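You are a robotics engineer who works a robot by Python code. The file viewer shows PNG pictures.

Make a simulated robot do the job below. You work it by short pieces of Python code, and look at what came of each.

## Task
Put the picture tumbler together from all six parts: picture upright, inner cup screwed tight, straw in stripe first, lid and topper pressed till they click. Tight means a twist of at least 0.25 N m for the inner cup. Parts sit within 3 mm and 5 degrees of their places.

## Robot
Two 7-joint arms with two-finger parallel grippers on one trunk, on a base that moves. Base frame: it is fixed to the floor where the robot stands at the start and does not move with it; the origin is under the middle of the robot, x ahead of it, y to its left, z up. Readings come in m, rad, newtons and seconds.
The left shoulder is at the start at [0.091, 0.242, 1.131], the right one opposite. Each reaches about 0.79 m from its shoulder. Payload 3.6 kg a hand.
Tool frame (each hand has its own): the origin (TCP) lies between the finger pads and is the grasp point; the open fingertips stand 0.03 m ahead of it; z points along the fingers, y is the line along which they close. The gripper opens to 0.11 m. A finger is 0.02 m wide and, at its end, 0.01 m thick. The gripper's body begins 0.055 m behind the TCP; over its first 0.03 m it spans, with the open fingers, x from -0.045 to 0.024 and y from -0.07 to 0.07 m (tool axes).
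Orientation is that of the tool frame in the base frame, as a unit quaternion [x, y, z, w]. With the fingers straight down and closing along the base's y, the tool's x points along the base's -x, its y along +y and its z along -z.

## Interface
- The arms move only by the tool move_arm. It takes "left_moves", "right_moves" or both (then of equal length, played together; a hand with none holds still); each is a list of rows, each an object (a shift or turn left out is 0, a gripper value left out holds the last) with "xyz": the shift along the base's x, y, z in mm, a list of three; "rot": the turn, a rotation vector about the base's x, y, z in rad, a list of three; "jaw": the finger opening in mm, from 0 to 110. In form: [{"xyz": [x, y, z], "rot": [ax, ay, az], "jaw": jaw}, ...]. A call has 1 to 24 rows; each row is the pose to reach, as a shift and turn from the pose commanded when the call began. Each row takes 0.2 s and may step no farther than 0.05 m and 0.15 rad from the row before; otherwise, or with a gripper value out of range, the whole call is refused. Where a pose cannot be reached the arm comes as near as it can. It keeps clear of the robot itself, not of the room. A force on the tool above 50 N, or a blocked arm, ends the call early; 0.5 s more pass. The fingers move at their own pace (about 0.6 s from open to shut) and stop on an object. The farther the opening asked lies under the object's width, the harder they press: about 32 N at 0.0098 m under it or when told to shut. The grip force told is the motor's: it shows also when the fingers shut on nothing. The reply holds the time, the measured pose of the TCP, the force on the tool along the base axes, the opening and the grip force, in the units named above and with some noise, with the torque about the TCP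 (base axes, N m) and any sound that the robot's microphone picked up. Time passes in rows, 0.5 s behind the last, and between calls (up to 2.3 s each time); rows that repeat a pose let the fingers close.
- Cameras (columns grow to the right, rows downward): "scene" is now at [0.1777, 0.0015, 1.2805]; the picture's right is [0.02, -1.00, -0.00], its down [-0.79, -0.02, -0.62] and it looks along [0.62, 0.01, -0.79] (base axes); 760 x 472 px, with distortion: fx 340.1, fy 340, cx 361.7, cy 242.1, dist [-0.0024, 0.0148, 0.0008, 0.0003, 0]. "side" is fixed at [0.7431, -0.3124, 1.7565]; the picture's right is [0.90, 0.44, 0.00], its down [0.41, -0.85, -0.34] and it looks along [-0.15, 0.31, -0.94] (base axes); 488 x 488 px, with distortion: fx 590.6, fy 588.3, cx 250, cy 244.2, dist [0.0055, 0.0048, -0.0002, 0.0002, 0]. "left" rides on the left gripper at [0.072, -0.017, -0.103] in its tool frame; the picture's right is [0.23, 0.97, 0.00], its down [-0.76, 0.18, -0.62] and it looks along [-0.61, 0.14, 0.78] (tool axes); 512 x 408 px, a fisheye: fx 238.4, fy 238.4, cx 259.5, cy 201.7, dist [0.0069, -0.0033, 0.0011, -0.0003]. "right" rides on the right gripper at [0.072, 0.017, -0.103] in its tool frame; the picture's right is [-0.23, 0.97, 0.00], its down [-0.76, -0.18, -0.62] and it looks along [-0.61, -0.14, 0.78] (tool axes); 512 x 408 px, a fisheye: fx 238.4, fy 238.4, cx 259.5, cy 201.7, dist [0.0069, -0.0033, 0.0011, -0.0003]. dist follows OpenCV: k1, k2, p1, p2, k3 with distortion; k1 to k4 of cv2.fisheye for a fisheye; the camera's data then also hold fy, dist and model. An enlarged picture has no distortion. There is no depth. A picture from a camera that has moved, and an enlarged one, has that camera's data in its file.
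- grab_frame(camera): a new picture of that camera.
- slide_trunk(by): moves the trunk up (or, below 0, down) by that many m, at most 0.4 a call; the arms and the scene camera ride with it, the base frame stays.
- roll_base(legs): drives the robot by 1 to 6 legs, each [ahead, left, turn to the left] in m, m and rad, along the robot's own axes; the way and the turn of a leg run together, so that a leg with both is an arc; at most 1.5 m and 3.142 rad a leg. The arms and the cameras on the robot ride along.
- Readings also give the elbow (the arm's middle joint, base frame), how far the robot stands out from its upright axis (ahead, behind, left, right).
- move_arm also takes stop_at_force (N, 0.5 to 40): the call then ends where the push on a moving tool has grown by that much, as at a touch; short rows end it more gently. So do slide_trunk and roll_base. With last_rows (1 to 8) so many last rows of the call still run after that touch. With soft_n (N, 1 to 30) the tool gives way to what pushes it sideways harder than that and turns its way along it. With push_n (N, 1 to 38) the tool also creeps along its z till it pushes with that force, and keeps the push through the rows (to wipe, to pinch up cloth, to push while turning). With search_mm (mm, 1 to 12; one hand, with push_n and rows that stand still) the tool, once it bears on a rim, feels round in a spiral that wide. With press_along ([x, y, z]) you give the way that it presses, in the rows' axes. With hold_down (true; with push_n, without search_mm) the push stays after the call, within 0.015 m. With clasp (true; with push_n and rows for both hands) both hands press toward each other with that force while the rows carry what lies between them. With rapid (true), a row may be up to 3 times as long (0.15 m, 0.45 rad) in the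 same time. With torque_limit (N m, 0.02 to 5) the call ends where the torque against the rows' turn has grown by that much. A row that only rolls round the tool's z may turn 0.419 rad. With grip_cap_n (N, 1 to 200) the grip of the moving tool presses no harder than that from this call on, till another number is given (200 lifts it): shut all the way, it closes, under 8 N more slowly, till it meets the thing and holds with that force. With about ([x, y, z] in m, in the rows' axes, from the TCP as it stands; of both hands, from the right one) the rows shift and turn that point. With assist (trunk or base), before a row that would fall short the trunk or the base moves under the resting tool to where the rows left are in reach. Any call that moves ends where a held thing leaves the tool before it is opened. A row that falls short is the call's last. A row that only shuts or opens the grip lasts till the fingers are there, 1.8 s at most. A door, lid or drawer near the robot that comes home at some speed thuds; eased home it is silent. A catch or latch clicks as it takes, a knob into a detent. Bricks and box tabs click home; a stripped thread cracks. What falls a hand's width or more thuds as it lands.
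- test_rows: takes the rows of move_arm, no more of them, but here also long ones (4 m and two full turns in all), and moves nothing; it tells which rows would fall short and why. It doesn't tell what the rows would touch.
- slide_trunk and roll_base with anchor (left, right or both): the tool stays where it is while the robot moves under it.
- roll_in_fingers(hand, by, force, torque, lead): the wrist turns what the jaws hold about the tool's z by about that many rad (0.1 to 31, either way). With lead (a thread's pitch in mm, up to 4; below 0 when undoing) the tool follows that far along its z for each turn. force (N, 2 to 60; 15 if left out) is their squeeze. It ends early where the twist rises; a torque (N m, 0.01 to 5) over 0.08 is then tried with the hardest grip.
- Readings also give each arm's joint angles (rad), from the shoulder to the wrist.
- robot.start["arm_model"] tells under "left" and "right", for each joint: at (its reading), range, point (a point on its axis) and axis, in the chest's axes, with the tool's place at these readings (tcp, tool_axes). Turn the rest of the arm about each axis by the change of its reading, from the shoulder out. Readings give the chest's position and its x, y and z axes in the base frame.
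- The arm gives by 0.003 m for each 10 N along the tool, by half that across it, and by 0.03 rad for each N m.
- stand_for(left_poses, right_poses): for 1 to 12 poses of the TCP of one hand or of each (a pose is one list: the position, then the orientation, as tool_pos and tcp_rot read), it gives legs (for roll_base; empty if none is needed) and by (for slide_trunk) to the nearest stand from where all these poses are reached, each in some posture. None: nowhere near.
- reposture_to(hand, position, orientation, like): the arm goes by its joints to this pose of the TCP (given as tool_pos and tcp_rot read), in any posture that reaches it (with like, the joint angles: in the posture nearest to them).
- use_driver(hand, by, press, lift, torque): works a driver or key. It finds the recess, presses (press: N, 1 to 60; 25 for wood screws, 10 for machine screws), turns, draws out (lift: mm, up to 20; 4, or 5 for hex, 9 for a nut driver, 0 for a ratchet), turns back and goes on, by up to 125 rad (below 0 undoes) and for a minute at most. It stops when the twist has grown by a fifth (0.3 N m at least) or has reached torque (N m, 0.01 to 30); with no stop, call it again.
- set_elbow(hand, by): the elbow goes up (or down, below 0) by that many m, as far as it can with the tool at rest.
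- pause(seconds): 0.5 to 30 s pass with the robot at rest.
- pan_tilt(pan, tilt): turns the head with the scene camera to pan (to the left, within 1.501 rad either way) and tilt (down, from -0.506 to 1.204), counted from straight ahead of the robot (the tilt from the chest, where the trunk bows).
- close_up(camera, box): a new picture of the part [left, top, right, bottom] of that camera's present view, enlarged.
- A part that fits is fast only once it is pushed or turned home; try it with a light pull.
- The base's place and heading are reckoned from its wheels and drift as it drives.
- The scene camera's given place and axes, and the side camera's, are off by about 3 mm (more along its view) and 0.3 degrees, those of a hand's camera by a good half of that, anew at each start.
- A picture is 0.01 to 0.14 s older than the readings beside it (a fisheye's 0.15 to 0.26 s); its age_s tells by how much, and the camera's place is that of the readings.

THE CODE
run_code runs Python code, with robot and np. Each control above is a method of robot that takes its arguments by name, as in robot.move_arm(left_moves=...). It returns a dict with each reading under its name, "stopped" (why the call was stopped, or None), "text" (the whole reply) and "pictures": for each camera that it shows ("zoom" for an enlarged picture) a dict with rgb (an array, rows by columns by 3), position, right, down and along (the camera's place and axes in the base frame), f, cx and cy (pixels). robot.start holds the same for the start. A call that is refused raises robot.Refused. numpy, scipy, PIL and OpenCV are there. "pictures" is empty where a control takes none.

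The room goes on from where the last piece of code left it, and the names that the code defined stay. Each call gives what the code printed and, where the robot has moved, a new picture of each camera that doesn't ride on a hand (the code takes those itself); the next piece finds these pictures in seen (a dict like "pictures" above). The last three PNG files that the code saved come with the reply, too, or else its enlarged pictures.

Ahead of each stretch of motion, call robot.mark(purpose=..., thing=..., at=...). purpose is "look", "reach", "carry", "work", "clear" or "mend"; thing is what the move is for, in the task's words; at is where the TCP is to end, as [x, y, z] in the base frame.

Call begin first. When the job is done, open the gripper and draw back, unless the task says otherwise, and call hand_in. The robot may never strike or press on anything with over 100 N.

Request:
begin()

```text
The code runs in /workdir/runs/start0.
time_s: 0.0
left_tool_pos: [0.5223, 0.1622, 1.1589]
left_tcp_rot: [0.0, 1.0, 0.0, 0.0]
left_ft_force: [-0.8, -0.3, 0.3]
left_moment: [-0.01, 0.0, -0.03]
left_grip_width: 0.1102
left_grip_force: 0.1
left_joint angles: [2.334, 0.522, -1.714, 1.443, 2.822, -2.213, 1.721]
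left_elbow: [0.3318, 0.3702, 1.2803]
right_tool_pos: [0.3329, -0.2426, 1.1406]
right_tcp_rot: [0.0, 1.0, 0.0, 0.0]
right_ft_force: [0.5, 0.6, -0.7]
right_moment: [0.03, 0.04, 0.01]
right_grip_width: 0.11
right_grip_force: 0.0
right_joint angles: [2.203, 1.038, -1.271, 2.246, -1.922, 2.491, -2.761]
right_elbow: [0.2526, -0.4968, 1.2149]
trunk travel left (down, up): [-0.248, 0.515]
robot x, y, heading: [-0.0018, -0.0028, 0.0]
stands out: [0.576, 0.27, 0.442, 0.564]
chest position: [0.0719, -0.0003, 1.1342]
chest axes: [[0.9801, 0.0, -0.1983], [0.0, 1.0, 0.0001], [0.1983, -0.0001, 0.9801]]
head pan, tilt: [0.021, 0.906]
at 0 s; pictures: scene, side
```

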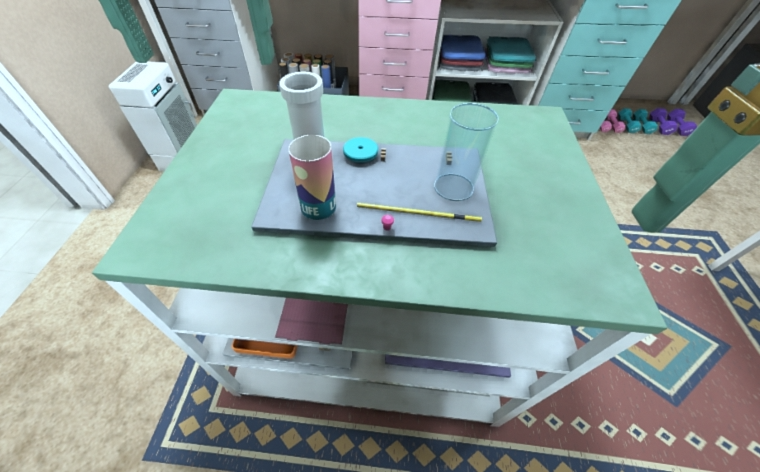

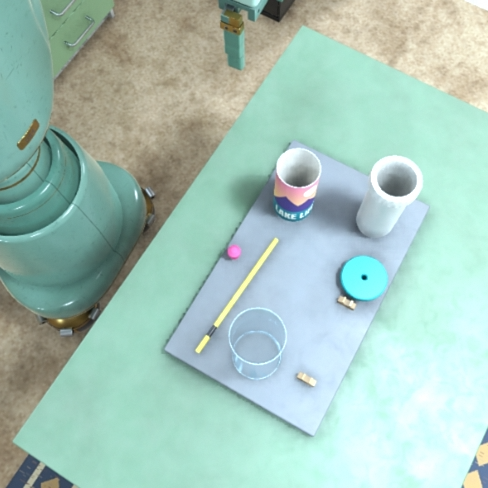

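```python
from PIL import Image
import cv2
print(robot.start.keys())
def save(p,name):
    Image.fromarray(p['rgb']).save(name)
z1=robot.close_up(camera='scene',box=[260,60,420,230])['pictures']['zoom']
z2=robot.close_up(camera='scene',box=[340,90,510,250])['pictures']['zoom']
z3=robot.close_up(camera='side',box=[160,130,440,440])['pictures']['zoom']
for z in (z1,z2,z3): print({k:(v if k!='rgb' else v.shape) for k,v in z.items()})
print({k:(v if k!='rgb' else v.shape) for k,v in robot.start['pictures']['scene'].items()})
print(robot.start['arm_model'])
```

```text
dict_keys(['stopped', 'text', 'time_s', 'left_tool_pos', 'left_tcp_rot', 'left_ft_force', 'left_moment', 'left_grip_width', 'left_grip_force', 'left_joint angles', 'left_elbow', 'right_tool_pos', 'right_tcp_rot', 'right_ft_force', 'right_moment', 'right_grip_width', 'right_grip_force', 'right_joint angles', 'right_elbow', 'trunk travel left (down, up)', 'robot x, y, heading', 'stands out', 'chest position', 'chest axes', 'head pan, tilt', 'pictures', 'arm_model'])
{'position': array([0.1777, 0.0015, 1.2805]), 'right': array([ 2.100e-02, -9.998e-01, -1.000e-04]), 'down': array([-0.7868, -0.0164, -0.617 ]), 'along': array([ 0.6168,  0.013 , -0.787 ]), 'f': 944.5, 'cx': 440.3, 'cy': 506.1, 'age_s': 0.044, 'rgb': (473, 760, 3)}
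{'position': array([0.1777, 0.0015, 1.2805]), 'right': array([ 2.100e-02, -9.998e-01, -1.000e-04]), 'down': array([-0.7868, -0.0164, -0.617 ]), 'along': array([ 0.6168,  0.013 , -0.787 ]), 'f': 1003.2, 'cx': 193.3, 'cy': 449.2, 'age_s': 0.044, 'rgb': (473, 760, 3)}
{'position': array([ 0.7431, -0.3124,  1.7565]), 'right': array([0.9001, 0.4358, 0.    ]), 'down': array([ 0.4097, -0.8462, -0.3406]), 'along': array([-0.1484,  0.3066, -0.9402]), 'f': 926.5, 'cx': 165.6, 'cy': 179.7, 'age_s': 0.032, 'rgb': (488, 488, 3)}
{'position': array([0.1777, 0.0015, 1.2805]), 'right': array([ 2.100e-02, -9.998e-01, -1.000e-04]), 'down': array([-0.7868, -0.0164, -0.617 ]), 'along': array([ 0.6168,  0.013 , -0.787 ]), 'f': 340.1, 'cx': 361.7, 'cy': 242.1, 'fy': 340.0, 'dist': array([-0.0024,  0.0148,  0.0008,  0.0003,  0.    ]), 'model': 'radial', 'age_s': 0.044, 'rgb': (472, 760, 3)}
{'left': {'at': [2.33281, 0.52116, -1.71409, 1.44374, 2.8229, -2.21378, 1.72107], 'range': [[-1.15192, 2.96706], [-0.40143, 2.56563], [-2.56563, 2.56563], [0.03491, 2.51327], [-2.86234, 2.86234], [-2.86234, 2.86234], [-3.00197, 3.00197]], 'point': [[0.0193, 0.1737, 0.0002], [0.0193, 0.2418, 0.0002], [0.078, 0.2884, 0.0562], [0.2282, 0.3721, 0.194], [0.2936, 0.317, 0.2391], [0.3975, 0.1626, 0.3], [0.4085, 0.1626, 0.2461]], 'axis': [[0.0, -1.0, 0.0001], [-0.6908, 0.0, 0.7231], [-0.6271, -0.4979, -0.5991], [0.6323, 0.1239, -0.7648], [-0.5307, 0.7884, -0.3111], [-0.9385, 0.129, 0.3203], [-0.1984, 0.0001, 0.9801]], 'slides': [False, False, False, False, False, False, False], 'tcp': [0.4352, 0.1626, 0.1138], 'tool_axes': [[-0.9801, -0.0007, -0.1984], [-0.0007, 1.0, -0.0003], [0.1984, -0.0001, -0.9801]]}, 'right': {'at': [2.20313, 1.03917, -1.2706, 2.24589, -1.92178, 2.49076, -2.76163], 'range': [[-1.15192, 2.96706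], [-0.40143, 2.56563], [-2.56563, 2.56563], [0.03491, 2.51327], [-2.86234, 2.86234], [-2.86234, 2.86234], [-3.00197, 3.00197]], 'point': [[0.0193, -0.1736, 0.0002], [0.0193, -0.2416, 0.0002], [0.0576, -0.3223, 0.0283], [0.1611, -0.4964, 0.1149], [0.191, -0.4228, 0.1699], [0.2157, -0.2432, 0.2441], [0.2266, -0.2432, 0.1902]], 'axis': [[0.0, -1.0, 0.0001], [0.5915, -0.0001, -0.8063], [0.4088, -0.8619, 0.2999], [-0.7706, -0.1499, 0.6195], [0.1263, 0.9168, 0.3789], [-0.2154, 0.8042, -0.5539], [0.1984, 0.0, -0.9801]], 'slides': [False, False, False, False, False, False, False], 'tcp': [0.2534, -0.2432, 0.0579], 'tool_axes': [[-0.9801, 0.0002, -0.1984], [0.0002, 1.0, 0.0], [0.1984, 0.0, -0.9801]]}}
at 0 s; pictures: 002_zoom.png, 003_zoom.png, 004_zoom.png
```

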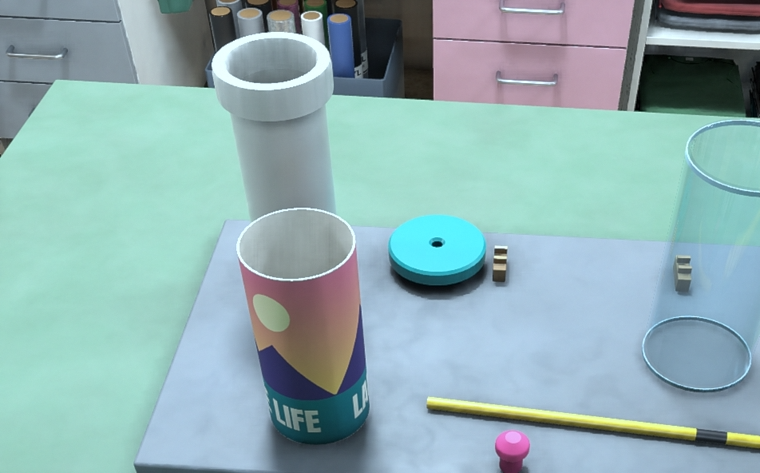

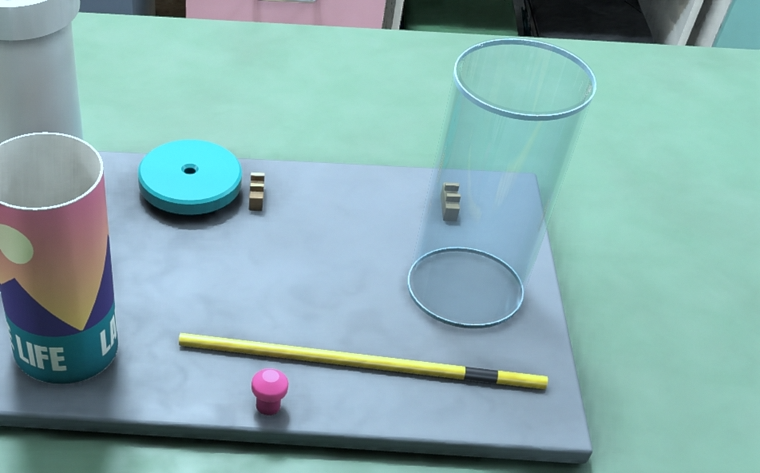

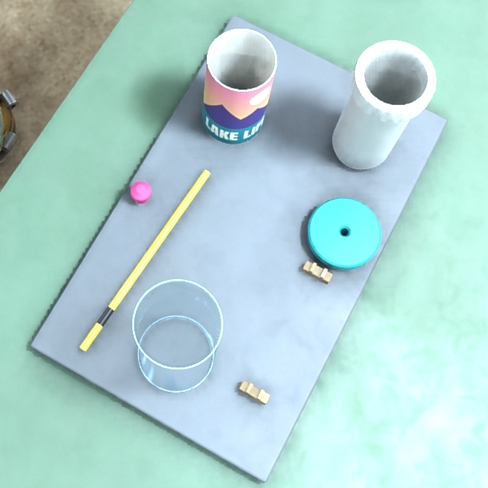

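```python
def zoom(cam,box):
    return robot.close_up(camera=cam,box=list(box))['pictures']['zoom']
def mosaic(ims,name,cols=2):
    h=max(i.shape[0] for i in ims); w=max(i.shape[1] for i in ims)
    rows=(len(ims)+cols-1)//cols
    M=np.zeros((rows*h,cols*w,3),np.uint8)
    for k,i in enumerate(ims):
        r,c=divmod(k,cols); M[r*h:r*h+i.shape[0],c*w:c*w+i.shape[1]]=i
    Image.fromarray(M).save(name)
Z={}
Z['s_top']=zoom('scene',[360,195,420,240])
Z['s_lid']=zoom('scene',[335,128,400,172])
Z['s_in']=zoom('scene',[262,62,342,112])
Z['s_sh']=zoom('scene',[435,92,510,140])
Z['d_top']=zoom('side',[205,222,285,302])
Z['d_lid']=zoom('side',[322,245,402,325])
Z['d_in']=zoom('side',[342,150,432,240])
Z['d_sh']=zoom('side',[215,300,300,385])
mosaic([Z[k]['rgb'] for k in ['s_top','s_lid','s_in','s_sh']],'a.png')
mosaic([Z[k]['rgb'] for k in ['d_top','d_lid','d_in','d_sh']],'b.png')
for k in Z: print(k,Z[k]['f'],Z[k]['cx'],Z[k]['cy'],Z[k]['rgb'].shape)
```

```text
s_top 3573.9 82.6 495.0 (473, 760, 3)
s_lid 3647.4 318.0 1225.2 (473, 760, 3)
s_in 3214.8 944.8 1704.2 (473, 760, 3)
s_sh 3347.1 -710.4 1478.5 (473, 760, 3)
d_top 3587.4 274.1 135.2 (488, 488, 3)
d_lid 3591.1 -436.7 -5.2 (488, 488, 3)
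d_in 3192.5 -496.1 510.7 (488, 488, 3)
d_sh 3378.4 201.0 -320.3 (488, 488, 3)
at 0 s; pictures: a.png, b.png
```

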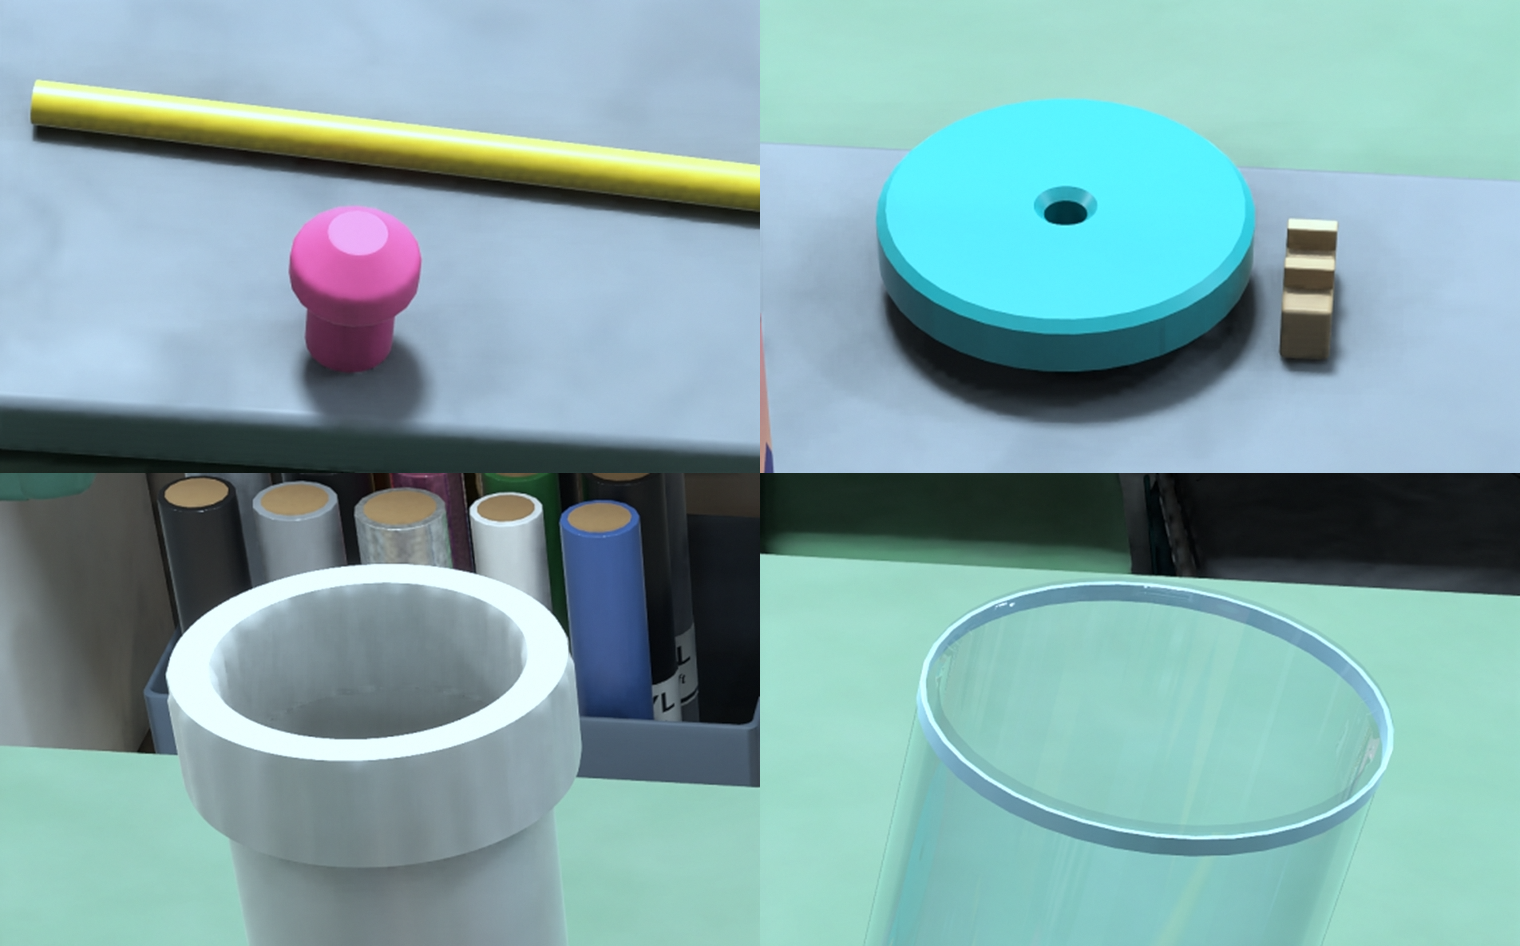

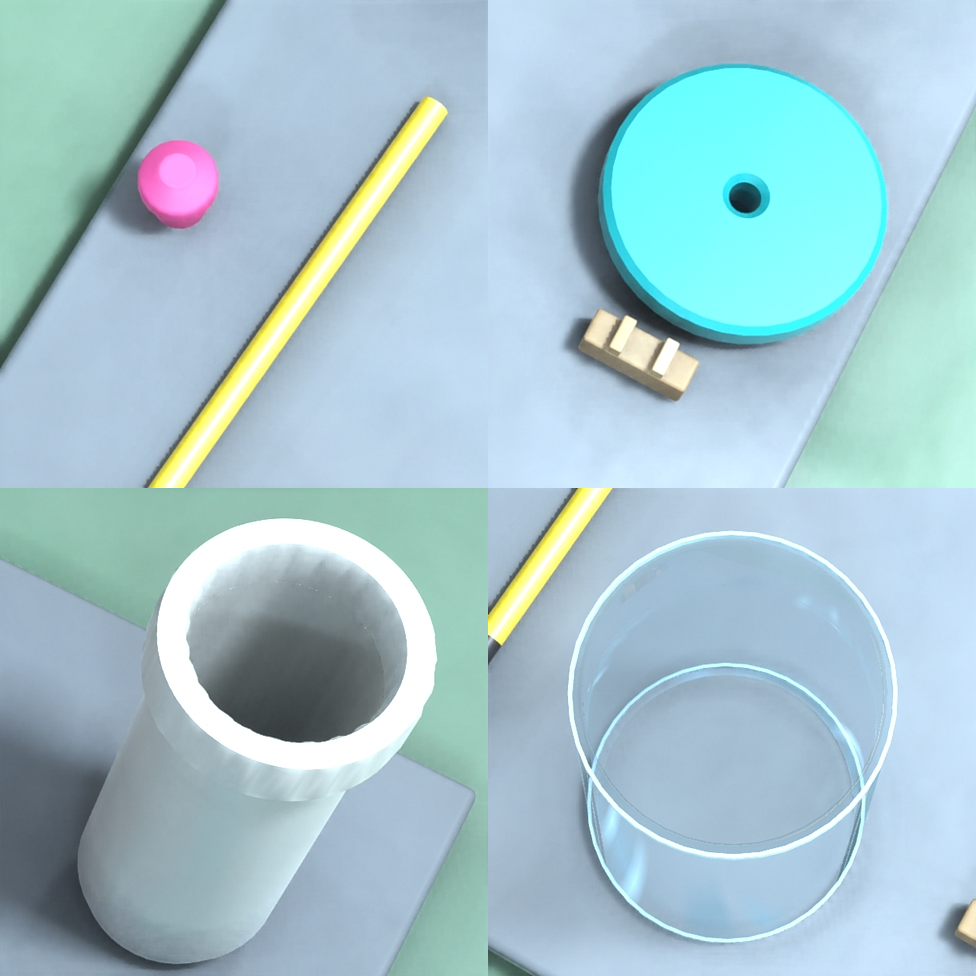

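```python
from scipy.optimize import least_squares
from scipy.spatial.transform import Rotation as Rot
def camR(p): return np.array([p['right'],p['down'],p['along']],float)
def ray(p,u,v):
    K=np.array([[p['f'],0,p['cx']],[0,p.get('fy',p['f']),p['cy']],[0,0,1]],float)
    pt=np.array([[[u,v]]],float)
    if 'dist' in p and p.get('model')=='radial': x=cv2.undistortPoints(pt,K,np.array(p['dist'],float))[0,0]
    elif 'dist' in p: x=cv2.fisheye.undistortPoints(pt,K,np.array(p['dist'],float))[0,0]
    else: x=np.array([(u-p['cx'])/p['f'],(v-p['cy'])/p['f']])
    d=camR(p).T@np.array([x[0],x[1],1.]); return np.array(p['position'],float),d/np.linalg.norm(d)
def proj(p,P):
    P=np.atleast_2d(np.array(P,float)); c=(P-p['position'])@camR(p).T
    K=np.array([[p['f'],0,p['cx']],[0,p.get('fy',p['f']),p['cy']],[0,0,1]],float)
    if 'dist' in p and p.get('model')=='radial': return cv2.projectPoints(c,np.zeros(3),np.zeros(3),K,np.array(p['dist'],float))[0][:,0]
    if 'dist' in p: return cv2.fisheye.projectPoints(c[None],np.zeros(3),np.zeros(3),K,np.array(p['dist'],float))[0][0]
    return np.c_[p['f']*c[:,0]/c[:,2]+p['cx'],p['f']*c[:,1]/c[:,2]+p['cy']]
def tri(*obs):
    A=np.zeros((3,3));b=np.zeros(3);R=[ray(*o) for o in obs]
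    for o,d in R:
        M=np.eye(3)-np.outer(d,d);A+=M;b+=M@o
    P=np.linalg.solve(A,b)
    return P,[np.linalg.norm(np.cross(P-o,d)) for o,d in R]
def onz(p,u,v,z):
    o,d=ray(p,u,v); return o+d*(z-o[2])/d[2]
np.set_printoptions(precision=4,suppress=True)
print('lid hole',tri((Z['s_lid'],305.5,204),(Z['d_lid'],258,195.5)))
print('topper top',tri((Z['s_top'],358,232),(Z['d_top'],177,171)))
print('straw end',tri((Z['s_top'],35,103),(Z['d_top'],434,104)))
S0=robot.start['pictures']['scene'];D0=robot.start['pictures']['side']
print('mat near-left',tri((z1,136,464),(z3,232,17)))
print('mat far-left',tri((z1,225,221),(z3,446,120)))
print('mat near-right',tri((z2,590,451),(z3,31,345)))
print('mat far-right',tri((z2,537,173),(z3,265,481)))
print('table near-left',tri((S0,93,273),(D0,303,26)))
print('table near-right',tri((S0,666,327),(D0,14,440)))
Z['s_slv']=zoom('scene',[270,128,355,180])
Z['s_slvb']=zoom('scene',[275,175,360,228])
Z['s_shb']=zoom('scene',[420,165,495,228])
Z['s_inb']=zoom('scene',[255,95,355,160])
Z['d_slv']=zoom('side',[255,142,340,227])
Z['d_str']=zoom('side',[170,290,250,370])
mosaic([Z[k]['rgb'] for k in ['s_slv','s_slvb','s_shb','s_inb']],'a.png')
mosaic([Z[k]['rgb'] for k in ['d_slv','d_str']],'b.png')
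```

```text
lid hole (array([0.7897, 0.0178, 0.8319]), [np.float64(0.0010037072123570657), np.float64(0.0010037072123572069)])
topper top (array([ 0.5792, -0.0351,  0.8407]), [np.float64(0.0006917115824513287), np.float64(0.0006917115824513772)])
straw end (array([0.6308, 0.0206, 0.8174]), [np.float64(0.0010532048848872454), np.float64(0.0010532048848872371)])
mat near-left (array([0.5759, 0.2091, 0.8119]), [np.float64(0.00035327902352512365), np.float64(0.00035327902352496986)])
mat far-left (array([0.8436, 0.1949, 0.81  ]), [np.float64(0.0007835397607538881), np.float64(0.0007835397607539872)])
mat near-right (array([ 0.5485, -0.2255,  0.8121]), [np.float64(0.0002734947193382558), np.float64(0.00027349471933826034)])
mat far-right (array([ 0.8156, -0.2436,  0.8128]), [np.float64(0.001478015878941801), np.float64(0.0014780158789417827)])
table near-left (array([0.484 , 0.465 , 0.7939]), [np.float64(0.0016505167001622139), np.float64(0.0016505167001620437)])
table near-right (array([ 0.4047, -0.4481,  0.7982]), [np.float64(0.0007300248515706048), np.float64(0.0007300248515704953)])
at 0 s; pictures: a.png, b.png
```

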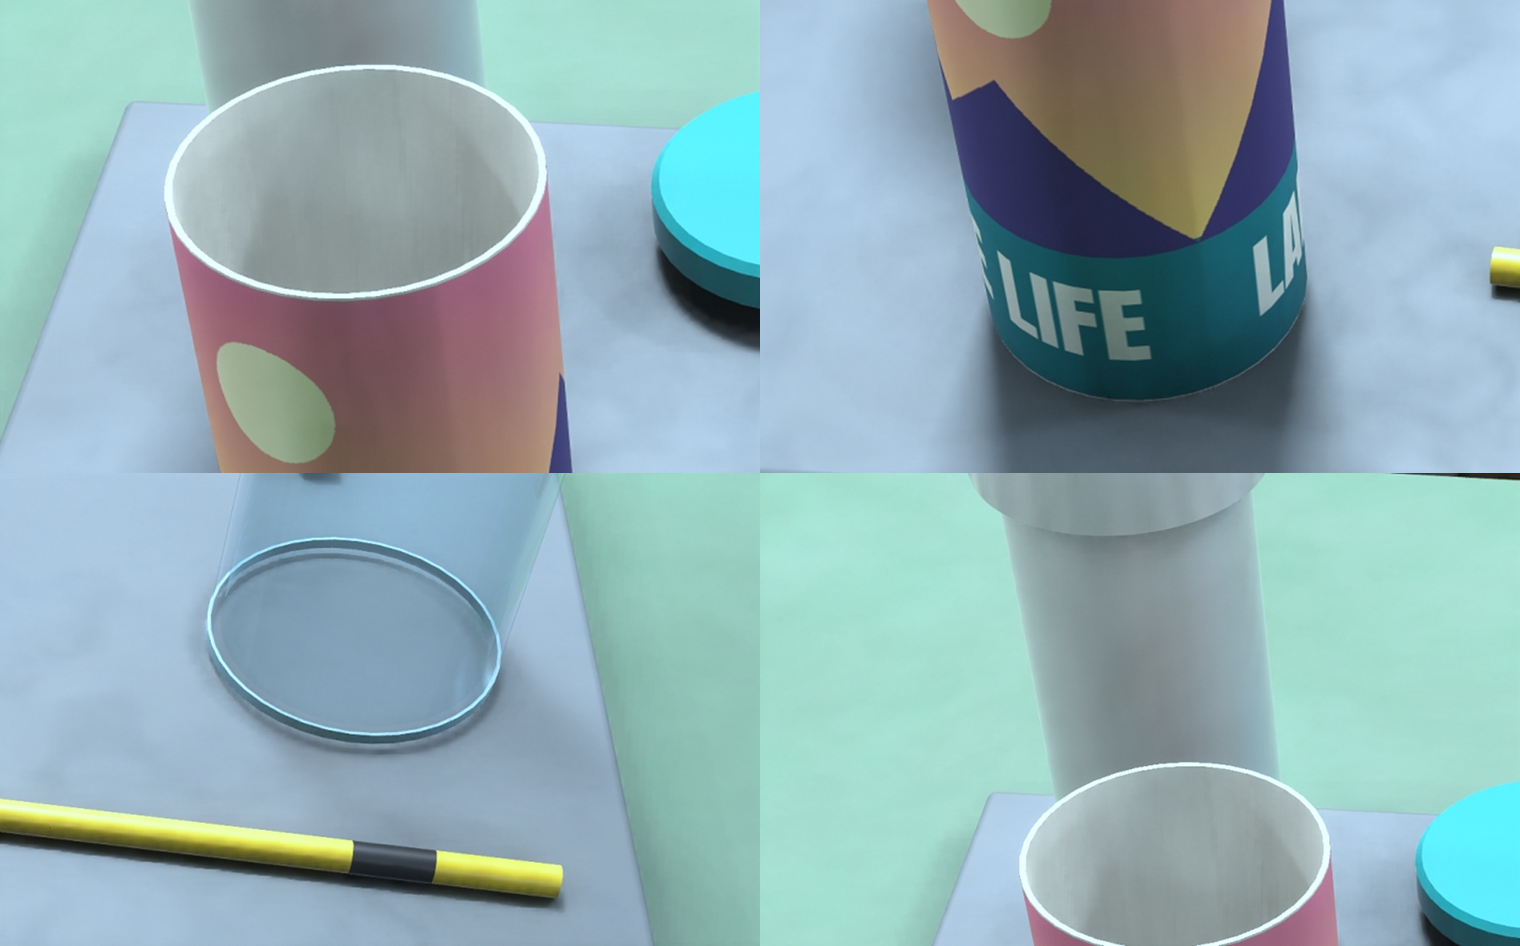

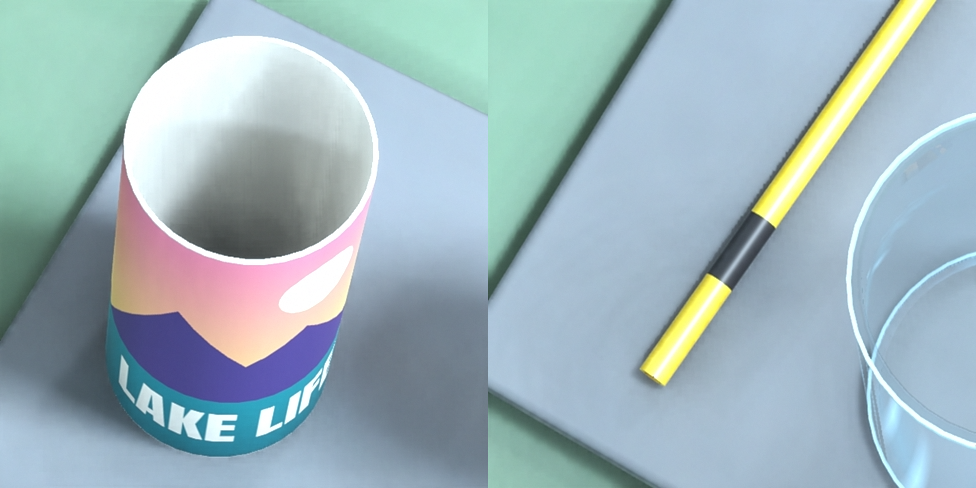

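```python
def fitcirc(obs,x0,fixz=None):
    # obs: list of (pic, pts)
    def res(q):
        z=q[2] if fixz is None else fixz
        r=[]
        for p,pts in obs:
            for u,v in pts:
                P=onz(p,u,v,z); r.append(np.hypot(P[0]-q[0],P[1]-q[1])-q[3])
        if fixz is not None: r.append(q[2]-fixz)
        return np.array(r)
    s=least_squares(res,x0); return s.x,np.sqrt(np.mean(s.fun**2))
def circ(q,n=120):
    t=np.linspace(0,2*np.pi,n,endpoint=False)
    return np.c_[q[0]+q[3]*np.cos(t),q[1]+q[3]*np.sin(t),np.full(n,q[2])]
def draw(p,curves,sc=1):
    im=p['rgb'].copy()
    if sc!=1: im=cv2.resize(im,None,fx=sc,fy=sc,interpolation=cv2.INTER_CUBIC)
    for c in curves:
        for u,v in proj(p,c):
            if abs(u)<5000 and abs(v)<5000: cv2.circle(im,(int(round((u+.5)*sc-.5)),int(round((v+.5)*sc-.5))),1,(255,0,0),-1)
    return im
O={}
O['slv']=[(Z['s_slv'],[(165,195),(547,165),(370,65),(340,299),(200,126),(250,92),(480,87),(500,244),(220,268)]),(Z['d_slv'],[(124,150),(378,152),(248,36),(252,265),(160,70),(340,68),(340,233),(162,233)])]
O['sh']=[(Z['s_sh'],[(157,222),(633,260),(358,107),(440,369)]),(Z['d_sh'],[(80,204),(409,207),(244,42),(246,371)])]
O['in_out']=[(Z['s_in'],[(167,207),(568,170),(390,91),(345,287)]),(Z['d_in'],[(157,143),(435,165),(290,30),(300,279)])]
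O['in_in']=[(Z['s_in'],[(209,202),(528,174),(385,109),(350,266)]),(Z['d_in'],[(186,145),(408,163),(292,55),(303,254)])]
O['lid']=[(Z['s_lid'],[(125,213),(486,213),(305,99),(305,320)]),(Z['d_lid'],[(122,196),(394,200),(254,68),(258,327)])]
O['shb']=[(Z['s_shb'],[(207,146),(501,180),(330,65),(375,264)]),(Z['d_sh'],[(99,314),(377,315),(238,175),(238,453)])]
x0={'slv':[.62,.1,.95,.035],'sh':[.68,-.16,.97,.04],'in_out':[.78,.13,.99,.04],'in_in':[.78,.13,.99,.03],'lid':[.79,.018,.83,.04],'shb':[.68,-.16,.82,.04]}
C={}
for k in O:
    C[k],e=fitcirc(O[k],x0[k]); print(k,C[k],e)
print('straw stripe end',tri((Z['s_shb'],561,408),(Z['d_str'],165,378)))
print('stripe a',tri((Z['s_shb'],435,393),(Z['d_str'],231,281)),'b',tri((Z['s_shb'],351,384),(Z['d_str'],276,220)))
```

```text
slv [0.6281 0.0943 0.9481 0.0337] 0.0008878666735915588
sh [ 0.6851 -0.1699  0.9721  0.0386] 0.0003259463686223635
in_out [0.7677 0.1227 0.9838 0.0371] 0.0010037403357648965
in_in [0.768  0.1227 0.9837 0.0296] 0.0010141387732150492
lid [0.7898 0.018  0.831  0.0363] 0.0008015751461094236
shb [ 0.6849 -0.1701  0.8176  0.0384] 0.000591237586871994
straw stripe end (array([ 0.5983, -0.2079,  0.8174]), [np.float64(0.000939753180403399), np.float64(0.0009397531804032741)])
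stripe a (array([ 0.6022, -0.1778,  0.8178]), [np.float64(0.0009698133170290312), np.float64(0.0009698133170290247)]) b (array([ 0.6055, -0.158 ,  0.8171]), [np.float64(0.000922383026203705), np.float64(0.0009223830262037398)])
at 0 s; pictures: none, as the robot has not moved
```

```python
for k in O:
    for o in O[k]:
        q,e=fitcirc([o],C[k],fixz=C[k][2]); print(k,q,round(e*1000,2))
L0=robot.grab_frame(camera='left')['pictures']['left']
R0=robot.grab_frame(camera='right')['pictures']['right']
print({k:(v if k!='rgb' else v.shape) for k,v in L0.items()})
mosaic([draw(L0,[circ(C[k],30) for k in C],2),draw(R0,[circ(C[k],30) for k in C],2)],'a.png')
```

```text
slv [0.6281 0.0934 0.9481 0.0335] 0.32
slv [0.6283 0.0955 0.9481 0.0341] 0.35
sh [ 0.6849 -0.1702  0.9721  0.0387] 0.1
sh [ 0.6852 -0.1695  0.9721  0.0386] 0.12
in_out [0.7674 0.1213 0.9838 0.037 ] 0.19
in_out [0.7679 0.1241 0.9838 0.0371] 0.04
in_in [0.7677 0.1212 0.9837 0.0295] 0.05
in_in [0.7682 0.1242 0.9837 0.0296] 0.03
lid [0.7895 0.0169 0.831  0.0361] 0.08
lid [0.79   0.019  0.831  0.0364] 0.09
shb [ 0.6847 -0.1709  0.8176  0.0384] 0.0
shb [ 0.6852 -0.1693  0.8176  0.0384] 0.07
{'position': array([0.4498, 0.1444, 1.263 ]), 'right': array([-0.2285,  0.9736, -0.0008]), 'down': array([0.7623, 0.1794, 0.622 ]), 'along': array([ 0.6057,  0.1414, -0.783 ]), 'f': 238.4, 'cx': 259.5, 'cy': 201.7, 'fy': 238.4, 'dist': array([ 0.0069, -0.0033,  0.0011, -0.0003]), 'model': 'fisheye', 'age_s': 0.199, 'rgb': (408, 512, 3)}
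at 0 s; pictures: none, as the robot has not moved
```

View /workdir/runs/start0/a.png

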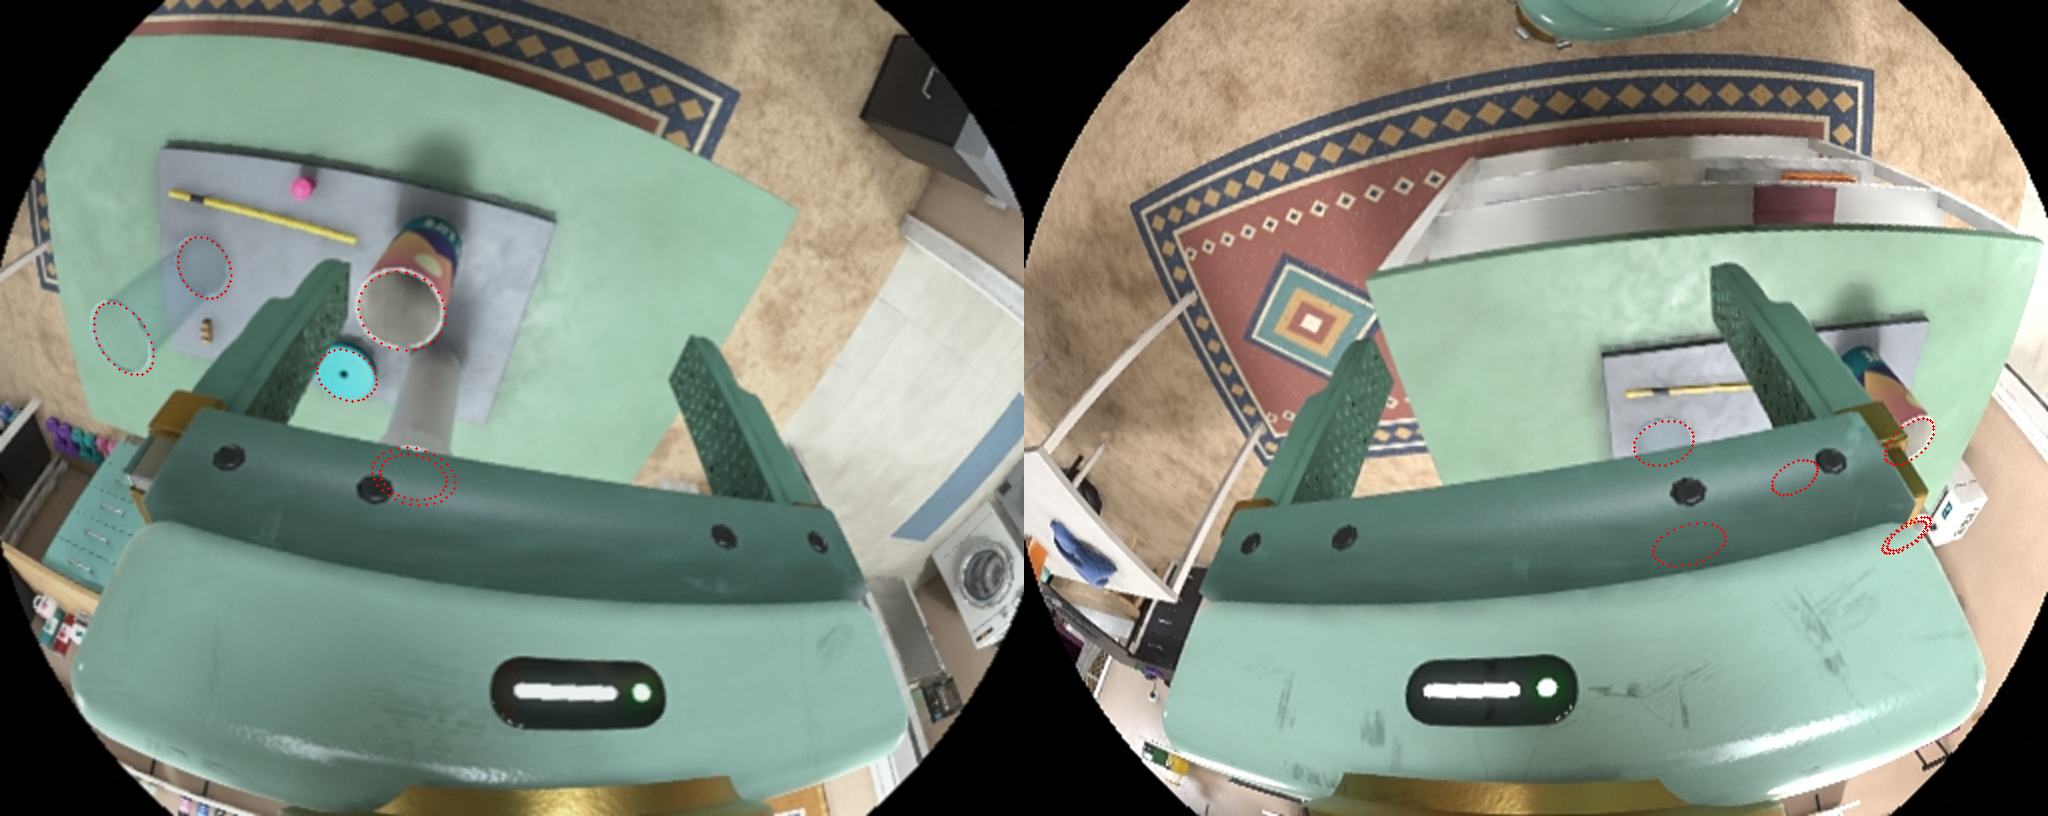

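```python
def Rtool(az,tilt=0.,roll=0.):
    # az: heading (deg) in which the fingers lean; tilt: deg from straight down. az=0,tilt=0 -> start orientation (camera toward robot)
    return Rot.from_euler('z',az,degrees=True)*Rot.from_euler('y',-tilt,degrees=True)*Rot.from_quat([0,1,0,0])*Rot.from_euler('z',roll,degrees=True)
print(Rtool(0,90).as_matrix(), Rtool(0,90,180).as_matrix())
def pose(p,R): return [float(x) for x in p]+[float(x) for x in R.as_quat()]
for z in (0.0,0.1,0.2,0.3): print(z,[onz(D0,u,v,z)[:2] for u,v in [(146,200),(135,245),(105,298),(70,322),(155,205),(75,333)]])
print('legs',onz(S0,240,395,0),onz(S0,495,426,0))
Lp=[pose([.628,.094,.965],Rtool(0)),pose([.685,-.17,1.14],Rtool(-30)),pose([.768,.123,.995],Rtool(0)),pose([.768,.123,1.1],Rtool(0)),pose([.685,-.17,1.18],Rtool(-30)),pose([.685,-.17,1.0],Rtool(-30)),pose([.579,-.035,.85],Rtool(0)),pose([.79,.018,.85],Rtool(-60))]
Rp=[pose([.685,-.17,.89],Rtool(45,80,0)),pose([.627,-.01,.84],Rtool(-98)),pose([.67,-.19,1.22],Rtool(60,90,180)),pose([.67,-.19,1.03],Rtool(60,90,180))]
print(robot.stand_for(left_poses=Lp,right_poses=Rp)['text'])
print(robot.stand_for(left_poses=Lp[:-1],right_poses=Rp)['text'])
print(robot.stand_for(left_poses=Lp[2:3])['text'])
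```

```text
[[-0.  0.  1.]
 [ 0.  1.  0.]
 [-1.  0. -0.]] [[ 0.  0.  1.]
 [ 0. -1.  0.]
 [ 1.  0. -0.]]
0.0 [array([0.0946, 0.2511]), array([0.1398, 0.0995]), array([ 0.143 , -0.0913]), array([ 0.0862, -0.2019]), array([0.1296, 0.2483]), array([ 0.1175, -0.2241])]
0.1 [array([0.1316, 0.219 ]), array([0.1741, 0.0761]), array([ 0.1771, -0.1039]), array([ 0.1236, -0.2082]), array([0.1645, 0.2164]), array([ 0.1531, -0.2291])]
0.2 [array([0.1685, 0.187 ]), array([0.2085, 0.0526]), array([ 0.2113, -0.1165]), array([ 0.161 , -0.2145]), array([0.1995, 0.1845]), array([ 0.1887, -0.2342])]
0.3 [array([0.2054, 0.1549]), array([0.2428, 0.0292]), array([ 0.2455, -0.1291]), array([ 0.1984, -0.2208]), array([0.2344, 0.1525]), array([ 0.2243, -0.2392])]
legs [0.486  0.4384 0.    ] [ 0.4076 -0.4405  0.    ]
legs: [[0.225, -0.075, 0.0], [0.0, 0.0, -0.262]]
by: 0.0
legs: [[0.225, -0.075, 0.0], [0.0, 0.0, -0.262]]
by: 0.0
legs: [[0.225, 0.0, 0.0]]
by: 0.0
at 0 s; pictures: scene, side
```

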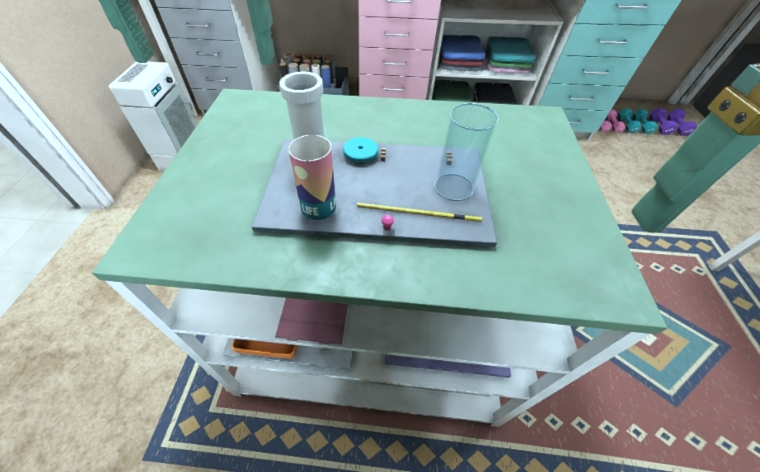

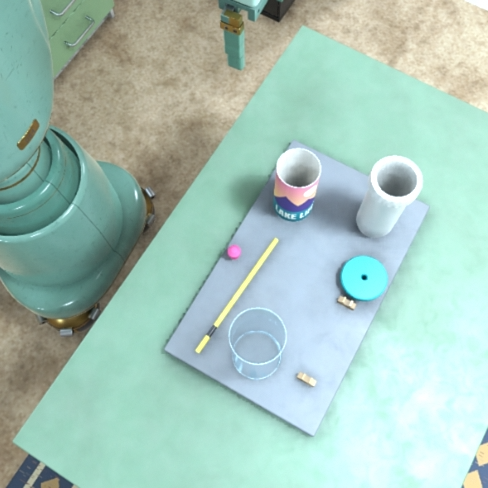

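```python
zb=zoom('side',[0,100,250,350])
zr=zoom('right',[200,0,400,160])
mosaic([cv2.resize(zb['rgb'],None,fx=2,fy=2),cv2.resize(zr['rgb'],None,fx=2,fy=2)],'base.png')
print({k:(v if k!='rgb' else v.shape) for k,v in zr.items()})
for u,v in [(1520,5),(1540,25),(1570,38),(1620,40),(1670,35),(1720,22),(1738,5)]:
    print([onz(R0,(u-1024)/2,v/2,z)[:2] for z in (0.05,0.15,0.3,0.5)])
```

```text
{'position': array([ 0.2583, -0.225 ,  1.2432]), 'right': array([ 0.2271,  0.9739, -0.0006]), 'down': array([ 0.7619, -0.1772,  0.623 ]), 'along': array([ 0.6066, -0.1419, -0.7823]), 'f': 398.1, 'cx': 135.8, 'cy': 561.2, 'age_s': 0.224, 'rgb': (512, 512, 3)}
[array([ 0.0581, -0.2321]), array([ 0.0749, -0.2315]), array([ 0.1   , -0.2306]), array([ 0.1336, -0.2294])]
[array([ 0.1182, -0.2001]), array([ 0.13  , -0.2022]), array([ 0.1476, -0.2053]), array([ 0.1711, -0.2095])]
[array([ 0.1647, -0.141 ]), array([ 0.1725, -0.148 ]), array([ 0.1843, -0.1586]), array([ 0.2   , -0.1727])]
[array([ 0.1896, -0.0291]), array([ 0.1954, -0.0455]), array([ 0.204 , -0.0701]), array([ 0.2155, -0.103 ])]
[array([0.1918, 0.0906]), array([0.1973, 0.0642]), array([0.2057, 0.0245]), array([ 0.2169, -0.0284])]
[array([0.1673, 0.2203]), array([0.1749, 0.183 ]), array([0.1864, 0.127 ]), array([0.2016, 0.0524])]
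[array([0.1243, 0.2749]), array([0.1356, 0.233 ]), array([0.1524, 0.1701]), array([0.1749, 0.0864])]
at 0 s; pictures: none, as the robot has not moved
```

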